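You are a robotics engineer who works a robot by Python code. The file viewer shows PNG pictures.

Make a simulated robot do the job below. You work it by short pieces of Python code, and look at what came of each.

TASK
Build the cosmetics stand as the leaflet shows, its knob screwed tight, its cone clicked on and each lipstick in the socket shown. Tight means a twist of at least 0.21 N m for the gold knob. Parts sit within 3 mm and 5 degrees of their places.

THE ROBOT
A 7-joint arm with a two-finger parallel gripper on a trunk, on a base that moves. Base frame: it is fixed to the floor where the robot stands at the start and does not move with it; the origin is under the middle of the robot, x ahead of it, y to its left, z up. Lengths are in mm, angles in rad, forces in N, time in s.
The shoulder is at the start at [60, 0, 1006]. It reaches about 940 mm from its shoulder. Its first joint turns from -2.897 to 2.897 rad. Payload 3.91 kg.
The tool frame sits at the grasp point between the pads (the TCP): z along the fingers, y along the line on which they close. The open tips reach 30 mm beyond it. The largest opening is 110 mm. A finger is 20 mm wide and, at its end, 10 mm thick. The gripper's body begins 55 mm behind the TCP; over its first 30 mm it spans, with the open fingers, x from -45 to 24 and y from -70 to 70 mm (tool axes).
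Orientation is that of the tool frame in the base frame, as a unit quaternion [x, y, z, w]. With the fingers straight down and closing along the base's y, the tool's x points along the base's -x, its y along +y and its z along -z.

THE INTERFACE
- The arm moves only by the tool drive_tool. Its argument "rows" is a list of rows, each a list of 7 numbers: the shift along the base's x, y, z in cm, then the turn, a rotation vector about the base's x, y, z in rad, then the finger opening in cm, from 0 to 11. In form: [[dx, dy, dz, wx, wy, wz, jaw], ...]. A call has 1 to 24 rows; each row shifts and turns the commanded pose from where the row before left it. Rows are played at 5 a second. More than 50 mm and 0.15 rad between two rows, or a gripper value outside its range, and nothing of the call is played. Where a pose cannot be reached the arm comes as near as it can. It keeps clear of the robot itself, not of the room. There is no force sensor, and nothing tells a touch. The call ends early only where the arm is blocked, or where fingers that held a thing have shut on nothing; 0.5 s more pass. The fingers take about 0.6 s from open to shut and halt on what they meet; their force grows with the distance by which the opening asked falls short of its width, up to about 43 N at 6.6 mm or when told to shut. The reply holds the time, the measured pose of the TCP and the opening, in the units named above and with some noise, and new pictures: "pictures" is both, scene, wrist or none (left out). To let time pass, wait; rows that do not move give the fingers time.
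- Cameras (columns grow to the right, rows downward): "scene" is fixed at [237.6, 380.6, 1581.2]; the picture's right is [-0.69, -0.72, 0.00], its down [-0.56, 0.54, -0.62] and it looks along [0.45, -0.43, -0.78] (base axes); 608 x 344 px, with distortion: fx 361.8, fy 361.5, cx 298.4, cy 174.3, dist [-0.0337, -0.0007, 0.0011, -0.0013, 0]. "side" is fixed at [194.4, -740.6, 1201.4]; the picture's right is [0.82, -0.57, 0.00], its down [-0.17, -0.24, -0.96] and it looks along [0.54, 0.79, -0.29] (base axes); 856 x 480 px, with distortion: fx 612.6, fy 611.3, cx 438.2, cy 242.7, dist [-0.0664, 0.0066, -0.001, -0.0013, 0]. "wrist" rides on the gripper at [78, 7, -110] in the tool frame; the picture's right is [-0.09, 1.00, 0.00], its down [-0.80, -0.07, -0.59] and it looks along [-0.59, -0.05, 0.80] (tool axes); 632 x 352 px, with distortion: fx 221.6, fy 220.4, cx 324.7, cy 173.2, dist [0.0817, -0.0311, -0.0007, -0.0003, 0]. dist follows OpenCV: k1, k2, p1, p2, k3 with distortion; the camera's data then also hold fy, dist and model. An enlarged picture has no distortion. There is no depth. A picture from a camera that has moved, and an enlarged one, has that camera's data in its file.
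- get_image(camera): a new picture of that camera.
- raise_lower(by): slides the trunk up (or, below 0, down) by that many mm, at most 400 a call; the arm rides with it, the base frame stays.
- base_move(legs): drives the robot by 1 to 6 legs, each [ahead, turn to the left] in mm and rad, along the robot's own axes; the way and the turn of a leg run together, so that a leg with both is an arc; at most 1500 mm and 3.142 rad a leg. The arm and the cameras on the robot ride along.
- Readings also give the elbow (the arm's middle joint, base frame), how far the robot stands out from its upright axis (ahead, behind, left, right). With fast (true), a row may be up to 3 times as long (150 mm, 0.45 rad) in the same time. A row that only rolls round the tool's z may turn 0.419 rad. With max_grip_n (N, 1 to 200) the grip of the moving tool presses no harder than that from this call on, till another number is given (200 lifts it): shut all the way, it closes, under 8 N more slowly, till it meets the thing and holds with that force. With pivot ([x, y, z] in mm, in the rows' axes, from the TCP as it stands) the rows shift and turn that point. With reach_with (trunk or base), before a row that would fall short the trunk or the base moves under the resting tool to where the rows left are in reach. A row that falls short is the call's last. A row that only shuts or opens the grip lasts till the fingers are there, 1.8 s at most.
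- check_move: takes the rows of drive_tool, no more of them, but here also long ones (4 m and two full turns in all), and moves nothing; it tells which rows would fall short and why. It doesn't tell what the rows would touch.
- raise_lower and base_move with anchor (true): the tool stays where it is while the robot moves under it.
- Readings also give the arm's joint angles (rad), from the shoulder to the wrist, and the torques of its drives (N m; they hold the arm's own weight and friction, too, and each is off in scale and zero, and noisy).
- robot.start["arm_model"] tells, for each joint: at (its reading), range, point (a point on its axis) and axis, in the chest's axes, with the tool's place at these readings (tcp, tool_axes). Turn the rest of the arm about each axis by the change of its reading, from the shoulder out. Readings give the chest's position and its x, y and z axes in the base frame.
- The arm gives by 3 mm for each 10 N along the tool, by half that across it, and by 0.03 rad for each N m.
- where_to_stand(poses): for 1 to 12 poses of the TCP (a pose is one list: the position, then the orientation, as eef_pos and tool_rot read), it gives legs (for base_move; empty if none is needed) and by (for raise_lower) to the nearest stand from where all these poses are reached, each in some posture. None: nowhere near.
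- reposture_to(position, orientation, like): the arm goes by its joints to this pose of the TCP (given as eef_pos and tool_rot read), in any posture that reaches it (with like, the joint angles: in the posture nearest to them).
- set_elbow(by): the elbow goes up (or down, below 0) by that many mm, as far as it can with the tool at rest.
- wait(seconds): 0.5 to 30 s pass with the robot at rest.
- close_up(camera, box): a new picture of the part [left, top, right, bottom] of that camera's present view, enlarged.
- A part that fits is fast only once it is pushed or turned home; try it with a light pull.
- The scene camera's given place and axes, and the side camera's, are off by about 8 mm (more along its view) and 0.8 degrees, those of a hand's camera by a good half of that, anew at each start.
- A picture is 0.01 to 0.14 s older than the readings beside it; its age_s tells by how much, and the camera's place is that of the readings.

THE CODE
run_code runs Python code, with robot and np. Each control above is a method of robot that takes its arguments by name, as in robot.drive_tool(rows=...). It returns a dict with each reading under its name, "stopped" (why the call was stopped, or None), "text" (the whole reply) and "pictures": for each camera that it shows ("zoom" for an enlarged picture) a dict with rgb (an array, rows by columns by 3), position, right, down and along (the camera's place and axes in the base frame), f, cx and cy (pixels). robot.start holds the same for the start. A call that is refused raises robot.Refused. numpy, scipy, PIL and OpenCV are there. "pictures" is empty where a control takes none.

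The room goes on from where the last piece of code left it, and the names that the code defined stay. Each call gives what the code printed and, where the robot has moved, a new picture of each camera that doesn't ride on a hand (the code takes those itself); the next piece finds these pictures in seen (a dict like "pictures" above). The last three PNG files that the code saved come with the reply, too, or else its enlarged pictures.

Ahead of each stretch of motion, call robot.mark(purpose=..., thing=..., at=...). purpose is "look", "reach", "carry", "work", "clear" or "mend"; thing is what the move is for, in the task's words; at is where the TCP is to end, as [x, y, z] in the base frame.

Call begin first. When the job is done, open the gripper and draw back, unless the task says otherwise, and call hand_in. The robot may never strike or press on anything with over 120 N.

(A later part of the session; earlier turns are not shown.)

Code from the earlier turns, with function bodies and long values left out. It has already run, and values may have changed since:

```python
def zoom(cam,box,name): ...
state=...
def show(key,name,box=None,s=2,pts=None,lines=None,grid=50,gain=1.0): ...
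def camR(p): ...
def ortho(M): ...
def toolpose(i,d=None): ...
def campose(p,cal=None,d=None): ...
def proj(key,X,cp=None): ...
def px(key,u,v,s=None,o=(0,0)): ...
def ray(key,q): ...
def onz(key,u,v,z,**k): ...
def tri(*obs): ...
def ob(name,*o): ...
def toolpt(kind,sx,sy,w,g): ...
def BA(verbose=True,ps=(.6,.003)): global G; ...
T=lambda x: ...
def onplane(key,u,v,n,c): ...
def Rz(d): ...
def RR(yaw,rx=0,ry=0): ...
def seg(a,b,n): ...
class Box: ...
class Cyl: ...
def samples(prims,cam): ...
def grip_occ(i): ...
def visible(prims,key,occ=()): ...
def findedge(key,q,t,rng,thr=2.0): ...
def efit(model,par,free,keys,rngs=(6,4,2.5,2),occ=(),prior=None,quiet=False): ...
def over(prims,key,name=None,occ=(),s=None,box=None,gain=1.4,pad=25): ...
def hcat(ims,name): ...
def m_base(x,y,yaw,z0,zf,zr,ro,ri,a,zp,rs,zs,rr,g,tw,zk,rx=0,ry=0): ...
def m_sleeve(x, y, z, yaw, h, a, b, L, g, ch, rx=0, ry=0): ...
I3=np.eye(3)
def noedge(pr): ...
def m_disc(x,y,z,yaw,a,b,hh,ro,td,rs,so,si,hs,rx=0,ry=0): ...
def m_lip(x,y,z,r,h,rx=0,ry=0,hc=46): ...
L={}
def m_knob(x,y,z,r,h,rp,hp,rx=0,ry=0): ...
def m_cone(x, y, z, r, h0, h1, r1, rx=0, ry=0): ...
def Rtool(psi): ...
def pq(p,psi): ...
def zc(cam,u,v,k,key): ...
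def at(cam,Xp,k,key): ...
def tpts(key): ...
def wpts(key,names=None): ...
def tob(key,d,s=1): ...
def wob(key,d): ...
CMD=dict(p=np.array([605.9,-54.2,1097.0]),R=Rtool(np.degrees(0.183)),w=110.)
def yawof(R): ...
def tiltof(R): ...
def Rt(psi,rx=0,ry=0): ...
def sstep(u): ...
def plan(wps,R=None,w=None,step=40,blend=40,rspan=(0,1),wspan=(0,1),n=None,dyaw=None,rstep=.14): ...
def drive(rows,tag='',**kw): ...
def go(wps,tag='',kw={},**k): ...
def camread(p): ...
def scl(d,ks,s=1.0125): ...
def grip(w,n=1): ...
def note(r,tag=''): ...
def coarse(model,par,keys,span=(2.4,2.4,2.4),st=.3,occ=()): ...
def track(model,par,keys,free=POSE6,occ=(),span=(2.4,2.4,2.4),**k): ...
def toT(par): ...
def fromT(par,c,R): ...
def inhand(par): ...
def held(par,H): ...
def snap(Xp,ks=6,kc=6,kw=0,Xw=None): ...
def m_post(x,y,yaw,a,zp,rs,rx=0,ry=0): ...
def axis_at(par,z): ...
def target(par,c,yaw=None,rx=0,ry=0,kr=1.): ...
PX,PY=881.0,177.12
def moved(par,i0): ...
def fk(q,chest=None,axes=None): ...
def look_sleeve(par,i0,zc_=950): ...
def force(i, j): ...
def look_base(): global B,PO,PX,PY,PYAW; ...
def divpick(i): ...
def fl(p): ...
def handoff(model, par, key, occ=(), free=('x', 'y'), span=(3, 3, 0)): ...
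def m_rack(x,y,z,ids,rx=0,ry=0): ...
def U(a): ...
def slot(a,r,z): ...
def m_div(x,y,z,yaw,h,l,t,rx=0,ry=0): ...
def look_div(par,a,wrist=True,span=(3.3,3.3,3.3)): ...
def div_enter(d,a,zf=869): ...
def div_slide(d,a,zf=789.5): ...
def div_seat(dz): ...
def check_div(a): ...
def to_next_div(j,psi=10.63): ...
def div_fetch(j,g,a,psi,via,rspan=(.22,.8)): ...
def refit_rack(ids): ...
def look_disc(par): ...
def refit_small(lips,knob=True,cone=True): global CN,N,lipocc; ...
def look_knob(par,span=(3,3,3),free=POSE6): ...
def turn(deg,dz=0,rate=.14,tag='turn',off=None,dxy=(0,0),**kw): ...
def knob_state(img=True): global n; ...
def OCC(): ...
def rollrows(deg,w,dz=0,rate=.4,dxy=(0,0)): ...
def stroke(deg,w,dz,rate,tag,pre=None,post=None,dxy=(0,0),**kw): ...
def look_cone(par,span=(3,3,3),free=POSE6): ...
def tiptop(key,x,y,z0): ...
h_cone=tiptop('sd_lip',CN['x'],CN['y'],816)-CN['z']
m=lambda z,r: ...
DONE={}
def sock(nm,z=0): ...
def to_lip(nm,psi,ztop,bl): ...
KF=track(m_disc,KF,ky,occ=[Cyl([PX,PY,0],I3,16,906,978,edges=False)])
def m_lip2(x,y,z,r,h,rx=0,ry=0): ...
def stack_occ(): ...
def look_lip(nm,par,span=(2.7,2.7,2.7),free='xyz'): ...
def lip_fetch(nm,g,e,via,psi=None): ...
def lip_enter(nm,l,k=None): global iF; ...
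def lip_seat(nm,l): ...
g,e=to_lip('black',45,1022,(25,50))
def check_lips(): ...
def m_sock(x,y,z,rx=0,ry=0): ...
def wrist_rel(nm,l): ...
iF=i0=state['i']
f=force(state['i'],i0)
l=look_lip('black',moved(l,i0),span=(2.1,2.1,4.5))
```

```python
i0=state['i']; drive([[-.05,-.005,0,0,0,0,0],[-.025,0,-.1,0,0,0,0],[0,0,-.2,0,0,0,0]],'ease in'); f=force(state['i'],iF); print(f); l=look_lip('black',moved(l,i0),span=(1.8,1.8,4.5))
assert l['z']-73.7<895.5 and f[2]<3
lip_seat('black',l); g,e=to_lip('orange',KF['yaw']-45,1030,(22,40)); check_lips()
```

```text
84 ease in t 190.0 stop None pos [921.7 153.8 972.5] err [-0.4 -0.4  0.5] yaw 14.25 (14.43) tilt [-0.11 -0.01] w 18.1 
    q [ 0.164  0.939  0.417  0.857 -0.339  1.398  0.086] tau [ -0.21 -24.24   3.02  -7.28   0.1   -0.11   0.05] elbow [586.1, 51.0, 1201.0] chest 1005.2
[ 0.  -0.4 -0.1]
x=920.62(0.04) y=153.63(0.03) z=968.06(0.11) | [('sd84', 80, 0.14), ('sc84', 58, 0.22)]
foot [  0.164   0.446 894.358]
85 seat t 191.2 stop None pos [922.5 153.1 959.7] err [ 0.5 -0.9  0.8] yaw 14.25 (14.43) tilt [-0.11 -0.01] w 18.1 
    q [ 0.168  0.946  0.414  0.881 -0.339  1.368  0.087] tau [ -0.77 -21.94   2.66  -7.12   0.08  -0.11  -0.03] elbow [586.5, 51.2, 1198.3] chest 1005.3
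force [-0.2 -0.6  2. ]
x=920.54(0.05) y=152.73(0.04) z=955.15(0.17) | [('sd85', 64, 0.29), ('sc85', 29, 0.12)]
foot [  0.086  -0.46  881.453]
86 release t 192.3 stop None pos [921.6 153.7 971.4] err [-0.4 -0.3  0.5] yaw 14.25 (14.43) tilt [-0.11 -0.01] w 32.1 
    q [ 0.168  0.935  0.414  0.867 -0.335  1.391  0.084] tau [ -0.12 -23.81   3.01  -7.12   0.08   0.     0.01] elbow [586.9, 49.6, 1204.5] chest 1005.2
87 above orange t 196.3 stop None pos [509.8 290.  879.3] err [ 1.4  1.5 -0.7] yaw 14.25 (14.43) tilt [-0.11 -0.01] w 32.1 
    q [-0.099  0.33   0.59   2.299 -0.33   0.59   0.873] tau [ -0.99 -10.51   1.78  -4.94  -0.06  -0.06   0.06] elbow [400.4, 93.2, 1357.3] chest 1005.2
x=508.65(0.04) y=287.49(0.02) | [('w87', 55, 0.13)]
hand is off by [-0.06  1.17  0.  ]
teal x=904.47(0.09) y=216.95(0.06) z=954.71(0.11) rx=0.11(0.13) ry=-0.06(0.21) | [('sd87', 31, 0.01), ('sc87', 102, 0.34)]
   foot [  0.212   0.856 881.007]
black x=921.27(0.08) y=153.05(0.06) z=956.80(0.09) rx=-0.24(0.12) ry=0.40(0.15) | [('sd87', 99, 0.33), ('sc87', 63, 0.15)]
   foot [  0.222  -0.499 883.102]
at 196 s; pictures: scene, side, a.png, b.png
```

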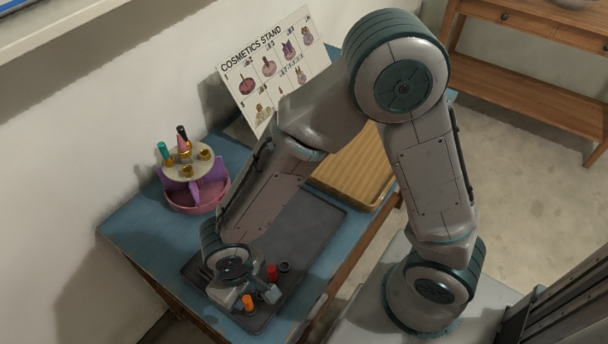

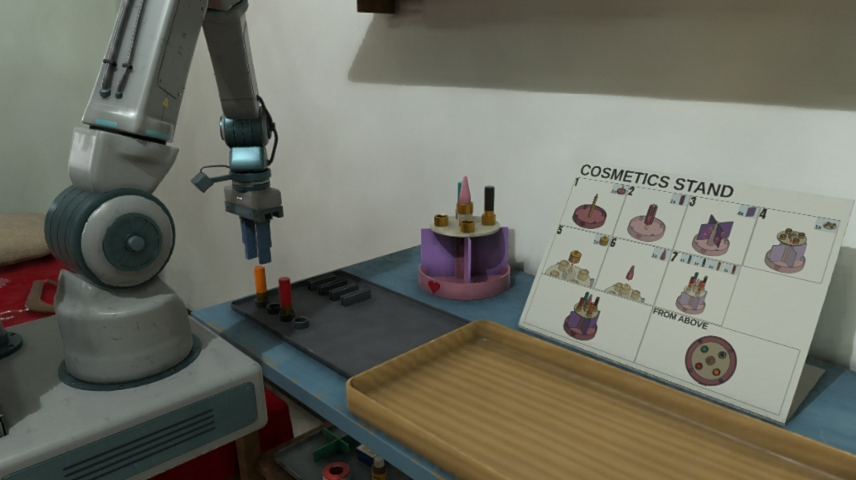

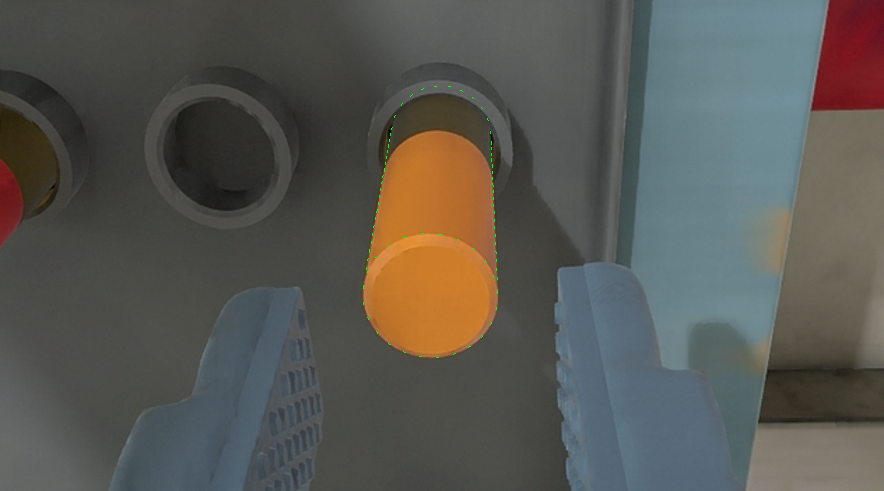

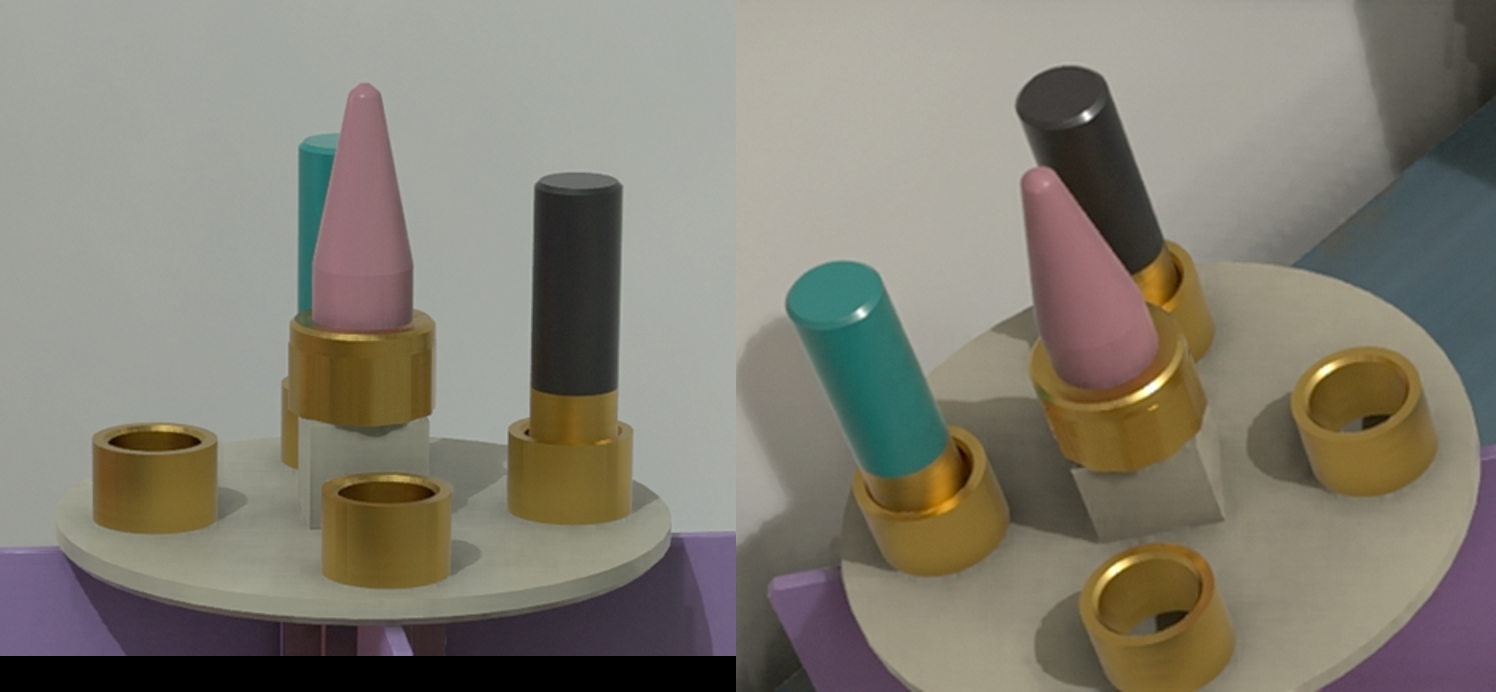

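```python
def band(q,keys,z,occ=()):
    m=lambda z:[Cyl(axis_at(q,z),RR(0,q['rx'],q['ry']),9.5,-.01,0,n=(0,60,0)),Cyl(axis_at(q,z),RR(0,q['rx'],q['ry']),8.7,-30,44,edges=False)]
    return efit(m,dict(z=z),['z'],keys,rngs=(5,3,2),occ=occ,quiet=True)['z']
for nm in L: print(nm,'band above tray %.2f'%(band(L[nm],['sd_lip','sc_lip'],794)-764.1))
def bands(ky):
    for nm in list(DONE):
        q=DONE.pop(nm); occ=stack_occ(); DONE[nm]=q; print(nm,'band above disc %.2f'%(band(q,ky,911.6,occ)-(KF['z']-24)))
bands(['sd87','sc87'])
l=lip_fetch('orange',g,e,[[825,147,998]])
```

```text
orange band above tray 27.75
teal band above tray 27.81
red band above tray 27.82
black band above tray 27.91
teal band above disc 27.18
black band above disc 28.12
88 grip orange t 199.0 stop None pos [507.1 290.3 839.5] err [-1.4  2.2 -2.2] yaw 14.25 (14.43) tilt [-0.21 -0.14] w 18.5 
    q [-0.187  0.422  0.497  2.32  -0.435  0.485  0.97 ] tau [ -0.99 -12.09   1.87  -4.21  -0.04  -0.01   0.07] elbow [425.2, 112.0, 1339.3] chest 1005.2
89 orange over socket t 203.0 stop None pos [858.4 137.3 985.8] err [0.9 0.3 0.8] yaw 14.36 (14.43) tilt [-0.11 -0.01] w 18.4 
    q [ 0.258  0.712  0.438  1.257 -0.298  1.236  0.115] tau [ -0.56 -21.13   2.97  -7.31  -0.04  -0.08   0.05] elbow [533.9, 26.6, 1270.4] chest 1005.5
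x=857.65(0.03) y=136.76(0.03) z=983.07(0.08) | [('sd89', 100, 0.31), ('sc89', 87, 0.22)]
foot [  0.108  -0.264 909.37 ]
at 203 s; pictures: scene, side, a.png
```

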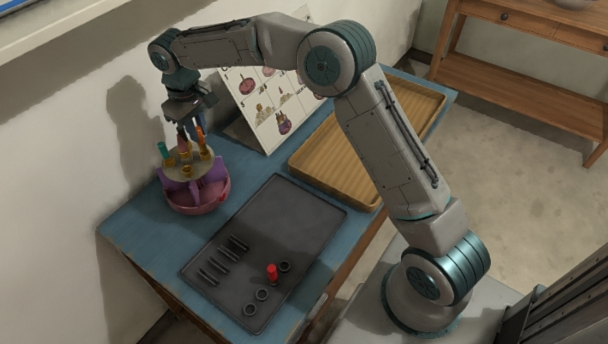

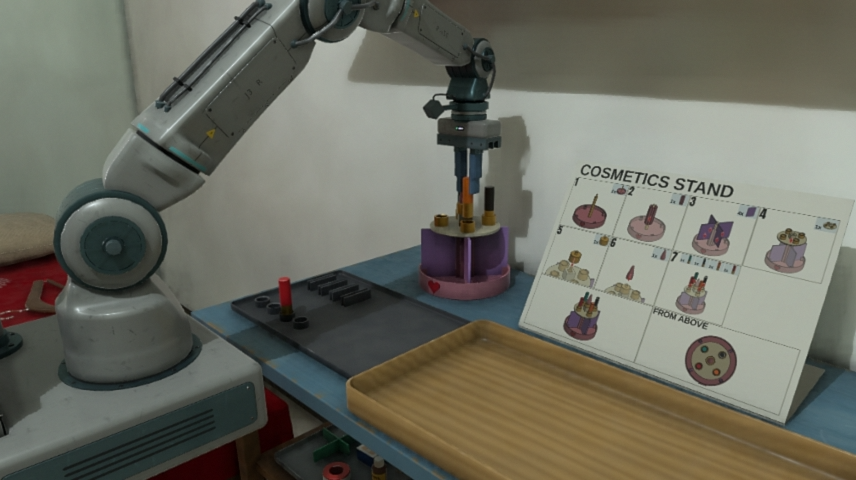

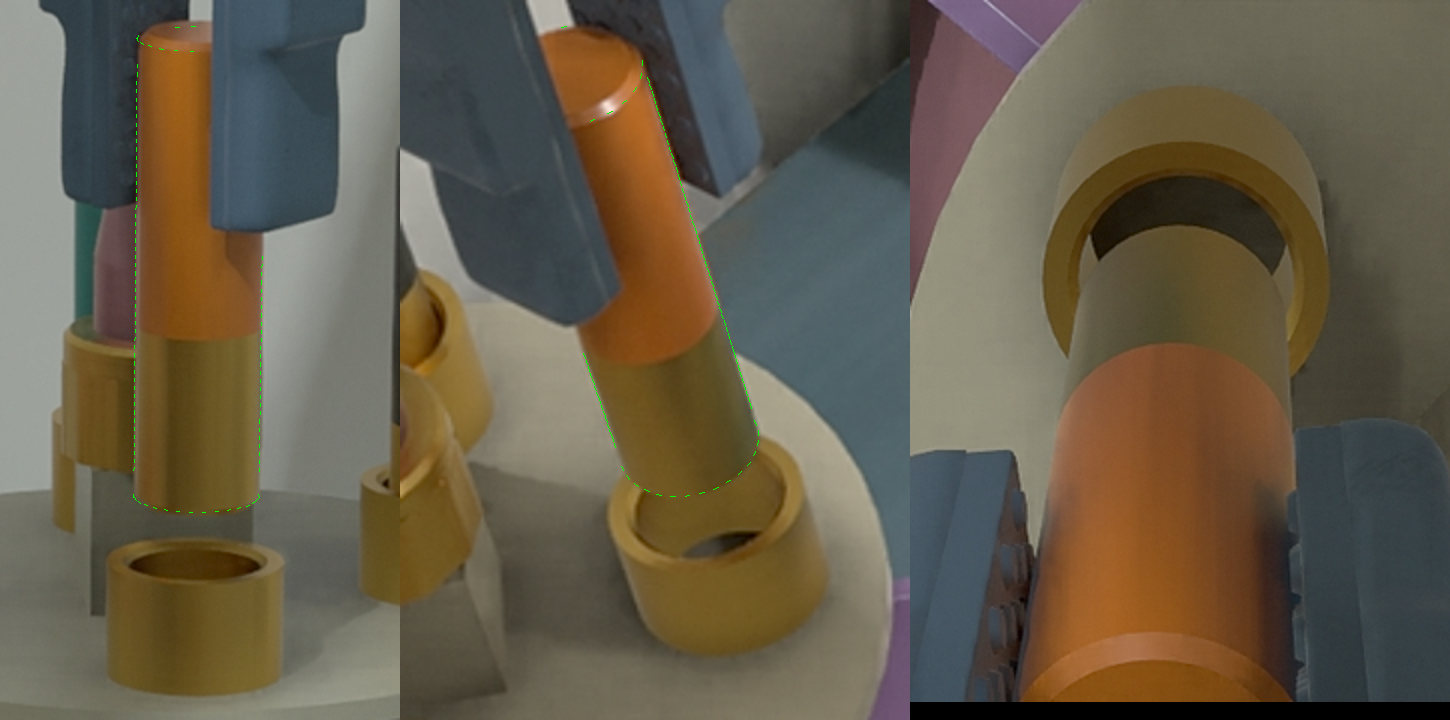

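```python
l,f=lip_enter('orange',l,(0,0))
assert l['z']-73.7<896.6 and f[2]<3
lip_seat('orange',l); g,e=to_lip('red',KF['yaw']-45,1015,(22,50)); check_lips(); bands(['sd%d'%state['i'],'sc%d'%state['i']])
```

```text
90 enter t 204.7 stop None pos [858.1 137.1 968.9] err [ 0.6  0.1 -1.7] yaw 14.25 (14.43) tilt [-0.11 -0.01] w 18.4 
    q [ 0.257  0.724  0.431  1.283 -0.302  1.197  0.12 ] tau [ -0.64 -20.55   3.    -7.24   0.01  -0.09   0.05] elbow [537.4, 24.9, 1268.4] chest 1005.5
force [-0.  -0.2  0.6]
x=857.81(0.03) y=136.33(0.03) z=966.81(0.21) | [('sd90', 80, 0.2), ('sc90', 68, 0.17)]
foot [  0.265  -0.691 893.108]
91 seat t 205.8 stop None pos [857.1 136.5 958.7] err [-0.3 -0.9 -0.1] yaw 14.25 (14.43) tilt [-0.21 -0.14] w 18.4 
    q [ 0.255  0.735  0.426  1.297 -0.305  1.175  0.124] tau [  0.22 -19.82   3.01  -7.28   0.07   0.1   -0.02] elbow [540.5, 28.0, 1266.1] chest 1005.5
force [0.7 0.4 0.5]
x=857.41(0.04) y=137.20(0.03) z=956.19(0.14) | [('sd91', 62, 0.18), ('sc91', 50, 0.18)]
foot [ -0.13    0.173 882.491]
92 release t 206.8 stop None pos [857.  136.9 970.5] err [-0.4 -0.5 -0.3] yaw 14.36 (14.43) tilt [-0.11 -0.01] w 32.1 
    q [ 0.257  0.723  0.428  1.285 -0.298  1.197  0.119] tau [ -0.19 -20.55   3.16  -7.09   0.06   0.06  -0.02] elbow [536.4, 27.3, 1270.2] chest 1005.5
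93 above red t 210.2 stop None pos [523.7 205.  880.4] err [-0.1 -1.   0.4] yaw 14.25 (14.43) tilt [-0.11 -0.01] w 32.1 
    q [ 0.11   0.227  0.555  2.431 -0.237  0.531  0.574] tau [-0.6  -9.25  1.12 -4.44 -0.02 -0.06  0.03] elbow [371.6, 59.3, 1370.5] chest 1005.4
x=524.76(0.05) y=207.19(0.05) | [('w93', 57, 0.51)]
hand is off by [-0.99 -1.27  0.  ]
teal x=904.47(0.09) y=216.95(0.06) z=954.71(0.11) rx=0.11(0.13) ry=-0.06(0.21) | [('sd93', 31, 0.02), ('sc93', 101, 0.33)]
   foot [  0.212   0.857 881.011]
black x=921.28(0.08) y=153.04(0.06) z=956.78(0.10) rx=-0.24(0.12) ry=0.42(0.15) | [('sd93', 99, 0.33), ('sc93', 61, 0.15)]
   foot [  0.203  -0.501 883.075]
orange x=857.53(0.06) y=137.01(0.05) z=955.37(0.08) rx=-0.19(0.11) ry=-0.15(0.12) | [('sd93', 90, 0.22), ('sc93', 102, 0.22)]
   foot [  0.181  -0.251 881.674]
teal band above disc 27.18
black band above disc 28.11
orange band above disc 28.07
at 210 s; pictures: scene, side, a.png, b.png
```

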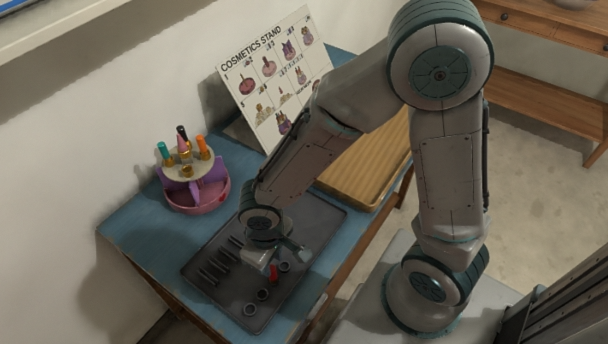

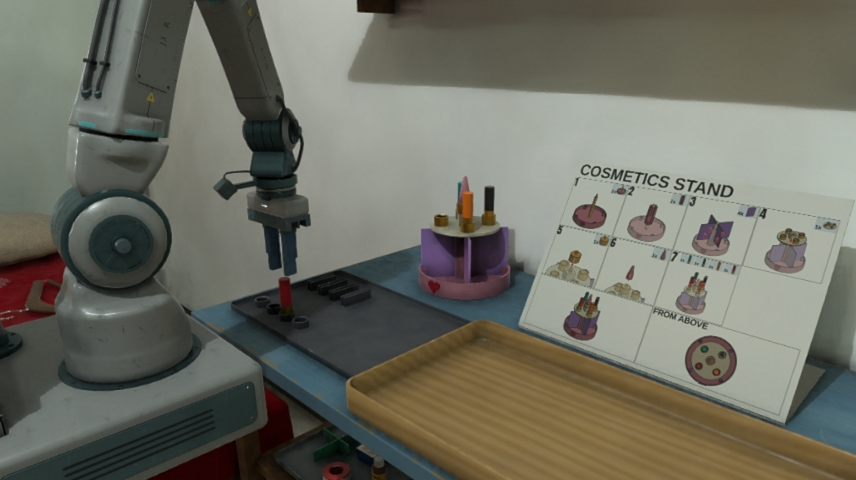

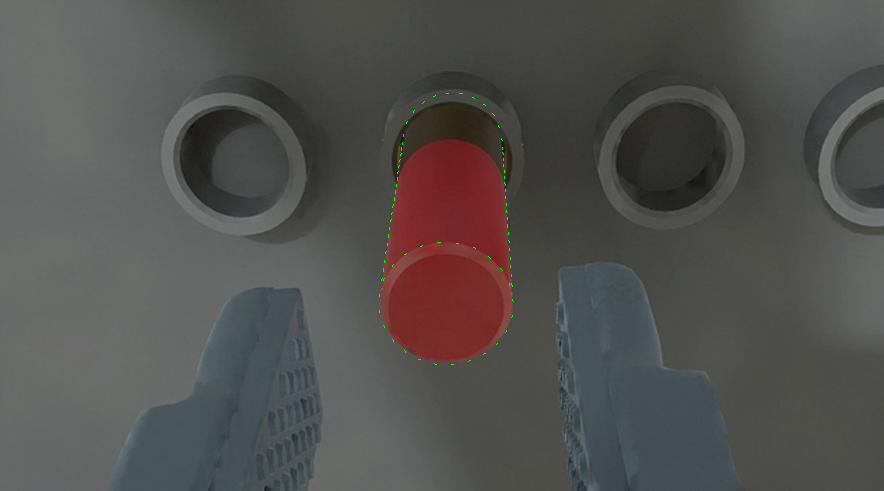

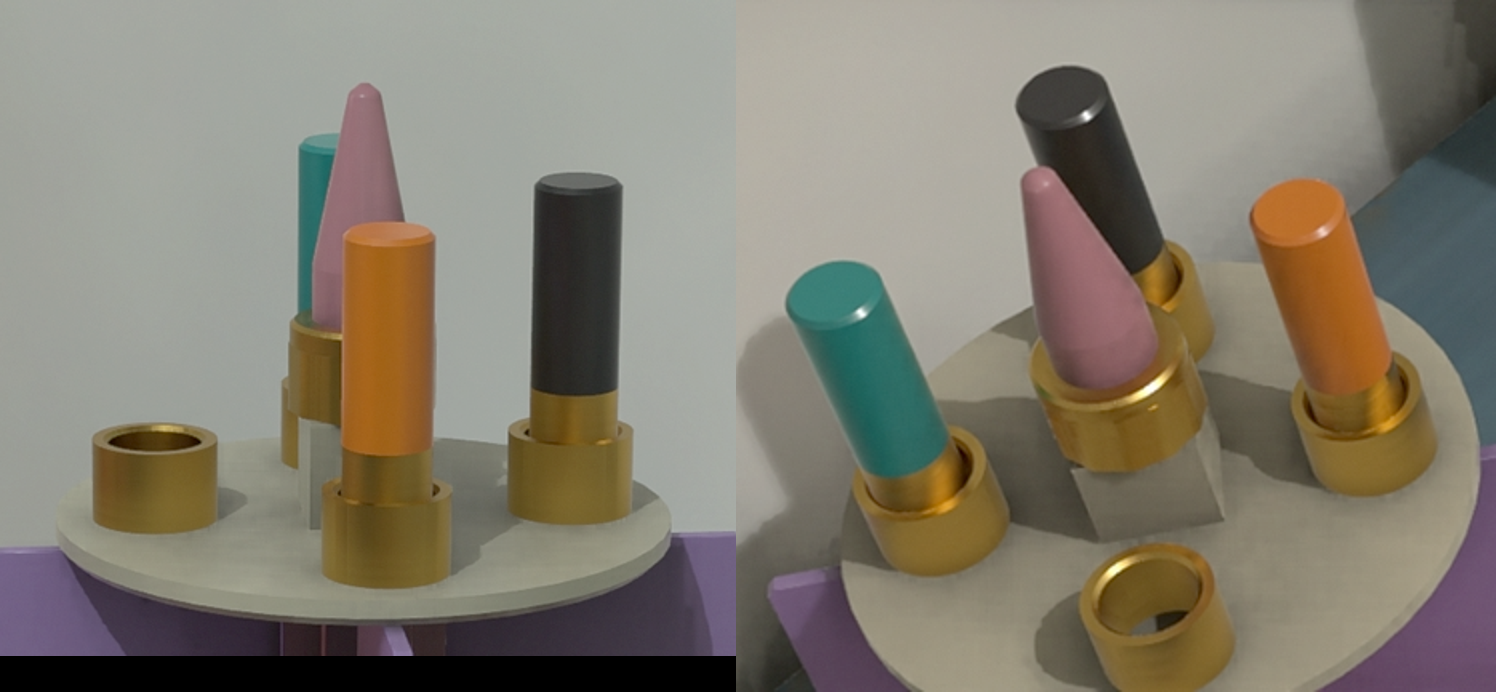

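```python
l=lip_fetch('red',g,e,[[808,201,998]])
```

```text
94 grip red t 212.8 stop None pos [523.5 206.7 840.9] err [-0.6  0.2 -0.8] yaw 14.25 (14.43) tilt [-0.21 -0.14] w 18.2 
    q [ 0.035  0.349  0.492  2.447 -0.415  0.417  0.749] tau [ -0.98 -10.48   1.48  -3.96  -0.03   0.03   0.06] elbow [416.9, 70.3, 1350.4] chest 1005.5
95 red over socket t 216.6 stop None pos [841.6 200.7 985.7] err [0.3 0.7 0.7] yaw 14.36 (14.43) tilt [-0.21 -0.14] w 18.3 
    q [ 0.178  0.717  0.485  1.26  -0.332  1.243  0.244] tau [ -0.14 -20.78   3.45  -7.1    0.02  -0.1    0.06] elbow [534.9, 49.2, 1269.6] chest 1004.9
x=841.97(0.04) y=199.39(0.03) z=982.48(0.11) | [('sd95', 101, 0.32), ('sc95', 70, 0.26)]
foot [  0.637  -0.634 908.785]
at 217 s; pictures: scene, side, a.png
```

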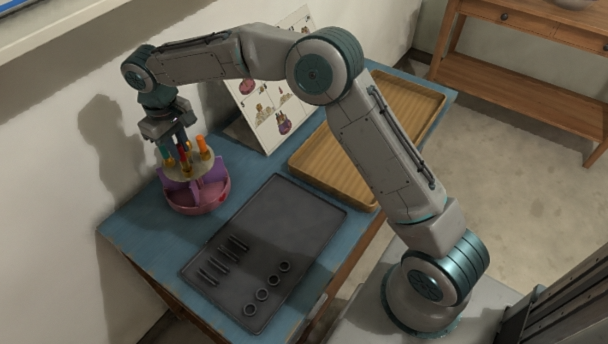

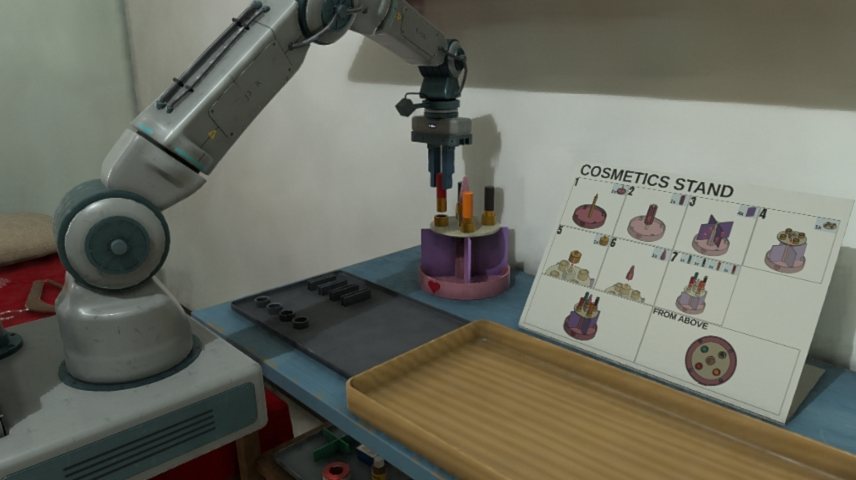

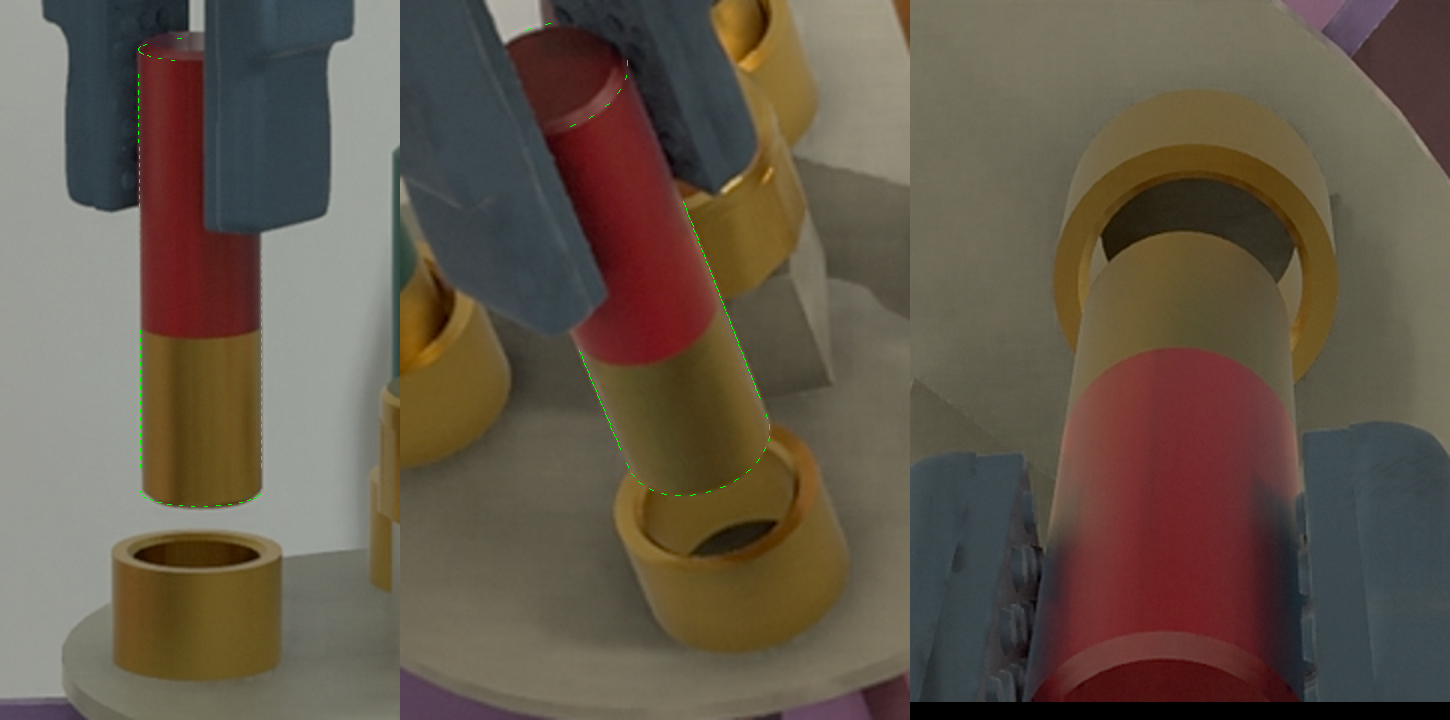

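```python
l,f=lip_enter('red',l,(-.4,.35))
assert l['z']-73.7<896.6 and f[2]<3
lip_seat('red',l)
robot.mark(purpose='clear',thing='cosmetics stand',at=[680,130,1035])
go([[*CMD['p'][:2],1020],[680,130,1035]],w=80,blend=[(25,50)],wspan=(.45,1),step=30,tag='back')
check_lips(); ky=['sd%d'%state['i'],'sc%d'%state['i']]; bands(ky); print('cone foot',tiptop(ky[0],PX,PY,926+h_cone)-h_cone); look_base()
at('side',[PX,PY,870],3.2,'t1'); at('scene',[PX,PY,865],3.3,'t2'); zc('side',711,360,6,'t3')
hcat([show('t1',None,box=[230,0,630,479],s=1.5,gain=1.3,grid=0),show('t2',None,box=[160,0,460,345],s=2.1,gain=1.3,grid=0),show('t3',None,box=[230,40,630,440],s=1.1,gain=1.3,grid=0)],'a.png')
```

```text
96 enter t 218.2 stop None pos [841.5 200.3 970.1] err [ 0.6 -0.1 -1.1] yaw 14.25 (14.43) tilt [-0.11 -0.01] w 18.3 
    q [ 0.178  0.726  0.48   1.288 -0.335  1.206  0.25 ] tau [ -0.71 -20.1    3.09  -7.44  -0.08   0.11   0.06] elbow [535.9, 48.9, 1266.5] chest 1004.9
force [ 0.6  0.4 -0.2]
x=841.24(0.04) y=199.11(0.03) z=967.87(0.16) | [('sd96', 83, 0.39), ('sc96', 52, 0.14)]
foot [ -0.095  -0.915 894.175]
97 seat t 219.3 stop None pos [842.  200.5 957.9] err [ 1.  -0.3 -0.4] yaw 14.36 (14.43) tilt [-0.24  0.09] w 18.3 
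    q [ 0.171  0.742  0.473  1.295 -0.34   1.187  0.255] tau [ -1.45 -20.1    3.7   -7.67   0.09  -0.54   0.05] elbow [539.6, 50.4, 1261.4] chest 1004.9
force [-1.7 -1.8  0.7]
x=842.02(0.05) y=200.52(0.04) z=955.24(0.20) | [('sd97', 61, 0.36), ('sc97', 31, 0.09)]
foot [  0.686   0.496 881.537]
98 release t 220.3 stop None pos [842.8 199.9 970.9] err [ 1.8 -0.9  0.6] yaw 14.48 (14.43) tilt [ 0.13 -0.1 ] w 32.2 
    q [ 0.175  0.728  0.476  1.283 -0.332  1.204  0.248] tau [ -0.29 -20.02   3.49  -7.26   0.05   0.01   0.01] elbow [535.5, 49.5, 1267.4] chest 1004.9
99 back t 222.8 stop None pos [ 680.   129.4 1035.4] err [ 0.  -0.6  0.4] yaw 14.36 (14.43) tilt [-0.1  -0.13] w 78.8 
    q [ 0.44   0.209  0.559  1.883 -0.129  1.084  0.103] tau [ -0.62 -10.67   1.37  -7.72   0.03   0.08   0.02] elbow [369.8, 18.6, 1370.4] chest 1005.4
teal x=904.64(0.09) y=217.06(0.06) z=954.57(0.11) rx=0.03(0.11) ry=-0.13(0.21) | [('sd99', 30, 0.04), ('sc99', 102, 0.2)]
   foot [  0.468   0.863 880.87 ]
black x=921.27(0.08) y=153.05(0.06) z=956.81(0.09) rx=-0.26(0.12) ry=0.35(0.14) | [('sd99', 99, 0.28), ('sc99', 62, 0.16)]
   foot [  0.274  -0.515 883.106]
orange x=857.36(0.08) y=137.05(0.06) z=955.38(0.07) rx=-0.25(0.12) ry=-0.19(0.15) | [('sd99', 95, 0.46), ('sc99', 64, 0.1)]
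   foot [  0.067  -0.295 881.679]
red x=841.94(0.08) y=200.42(0.07) z=955.14(0.13) rx=-0.04(0.12) ry=-0.00(0.14) | [('sd99', 94, 0.31), ('sc99', 101, 0.37)]
   foot [  0.613   0.351 881.439]
teal band above disc 27.01
black band above disc 28.13
orange band above disc 28.09
red band above disc 28.09
cone foot 925.5897432474286
x=880.64(0.03) y=176.89(0.04) yaw=59.58(0.06) rx=0.00(0.02) ry=0.02(0.02) | [('sdb99', 230, 0.16), ('scb99', 215, 0.3)]
at 223 s; pictures: scene, side, b.png, a.png
```

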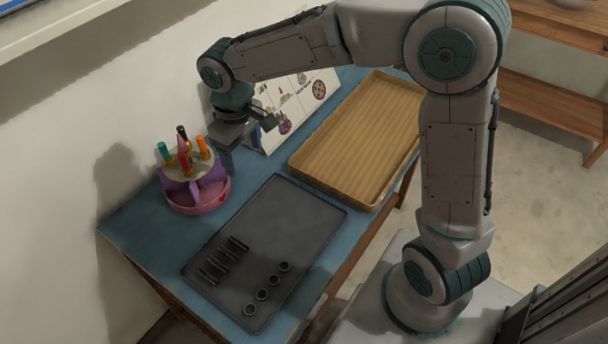

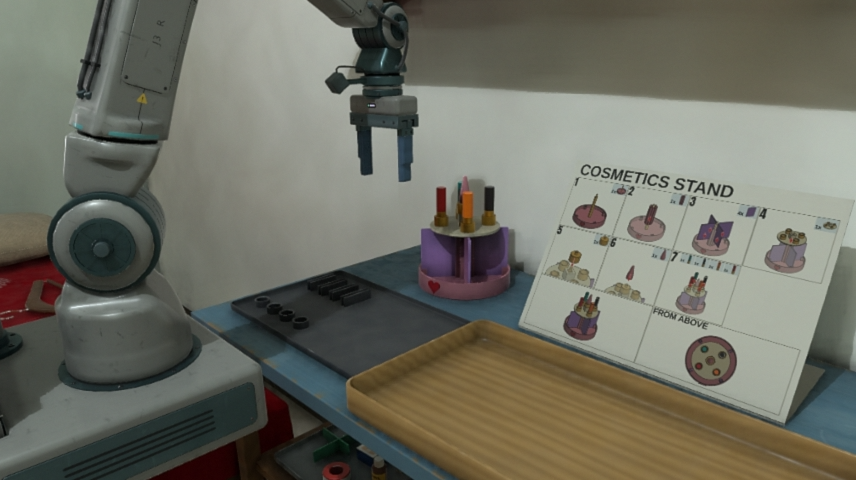

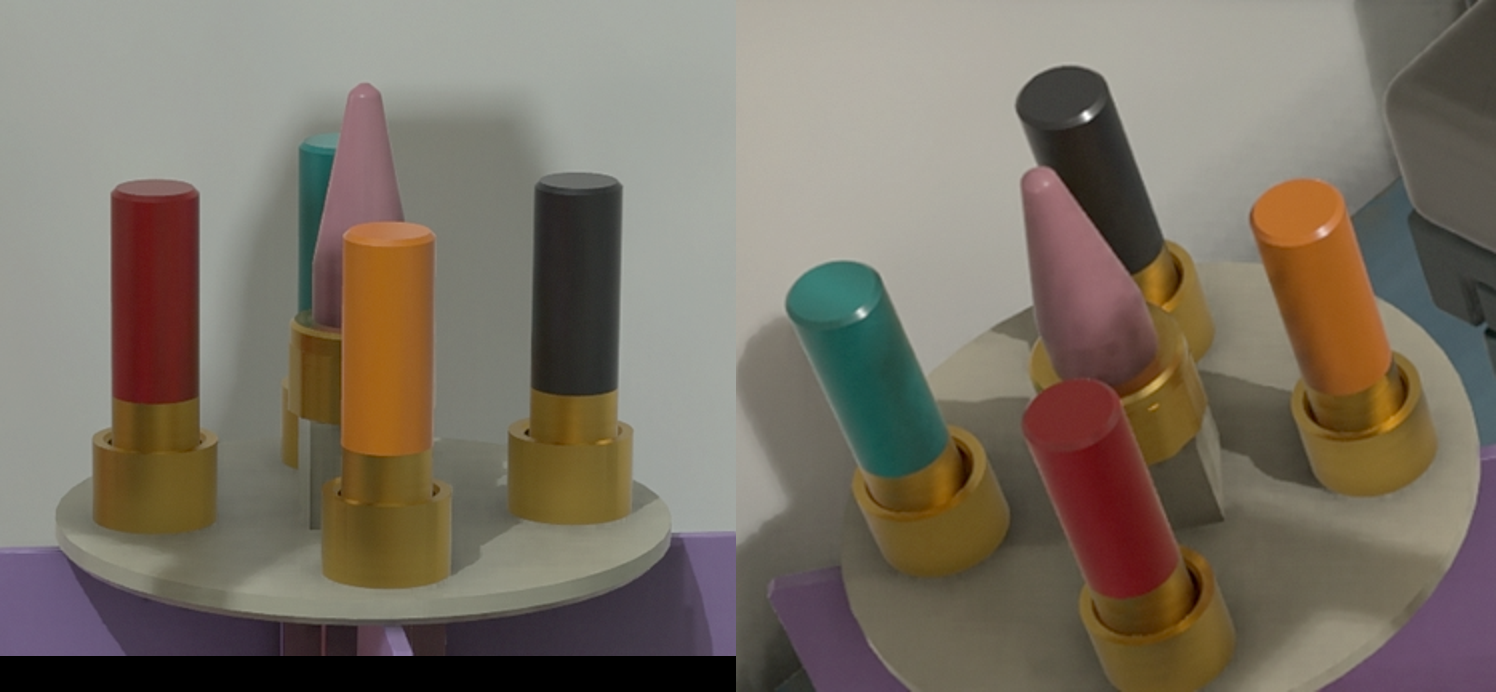

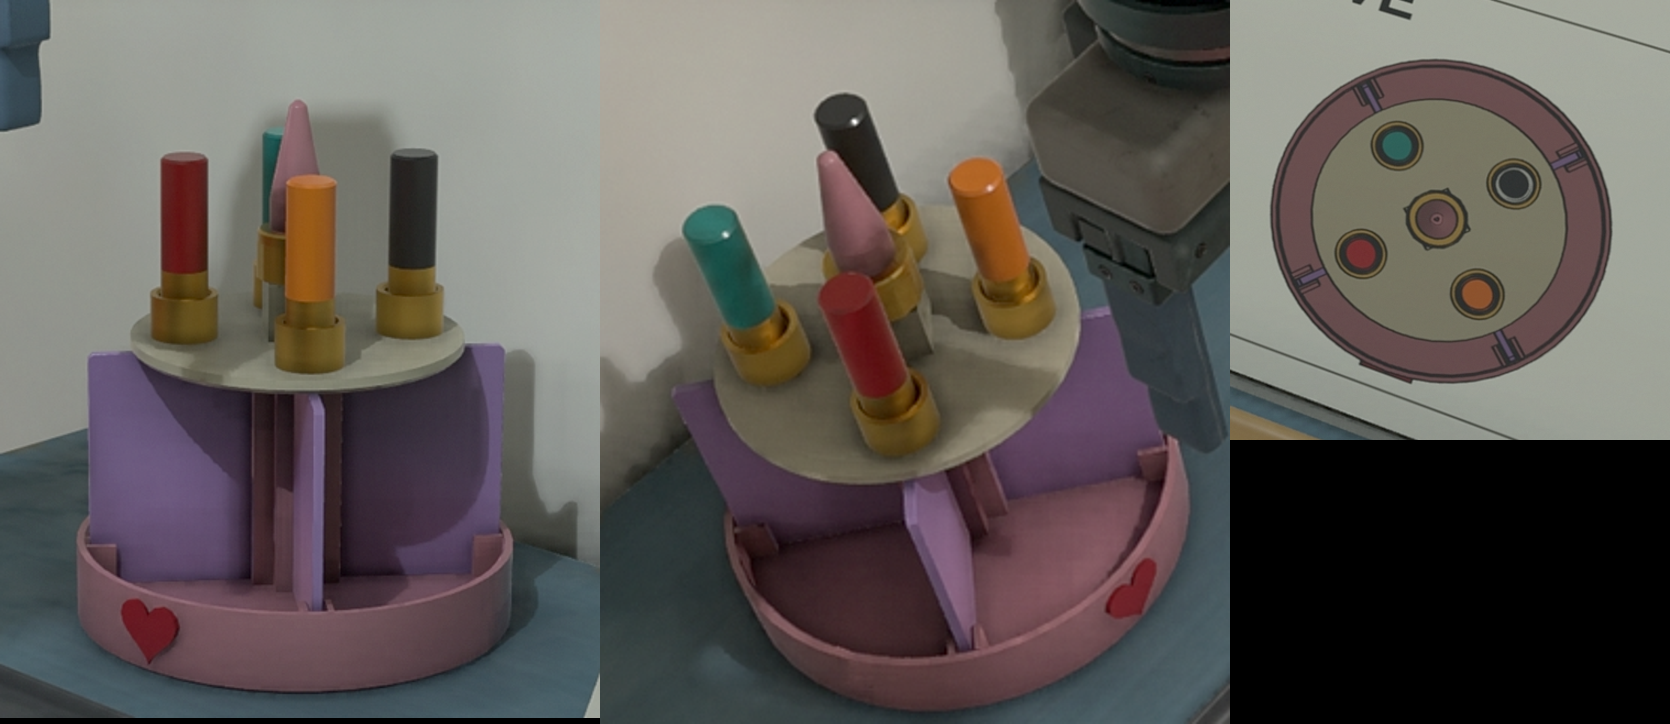

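Request:
hand_in()

```text
Handed in.
```

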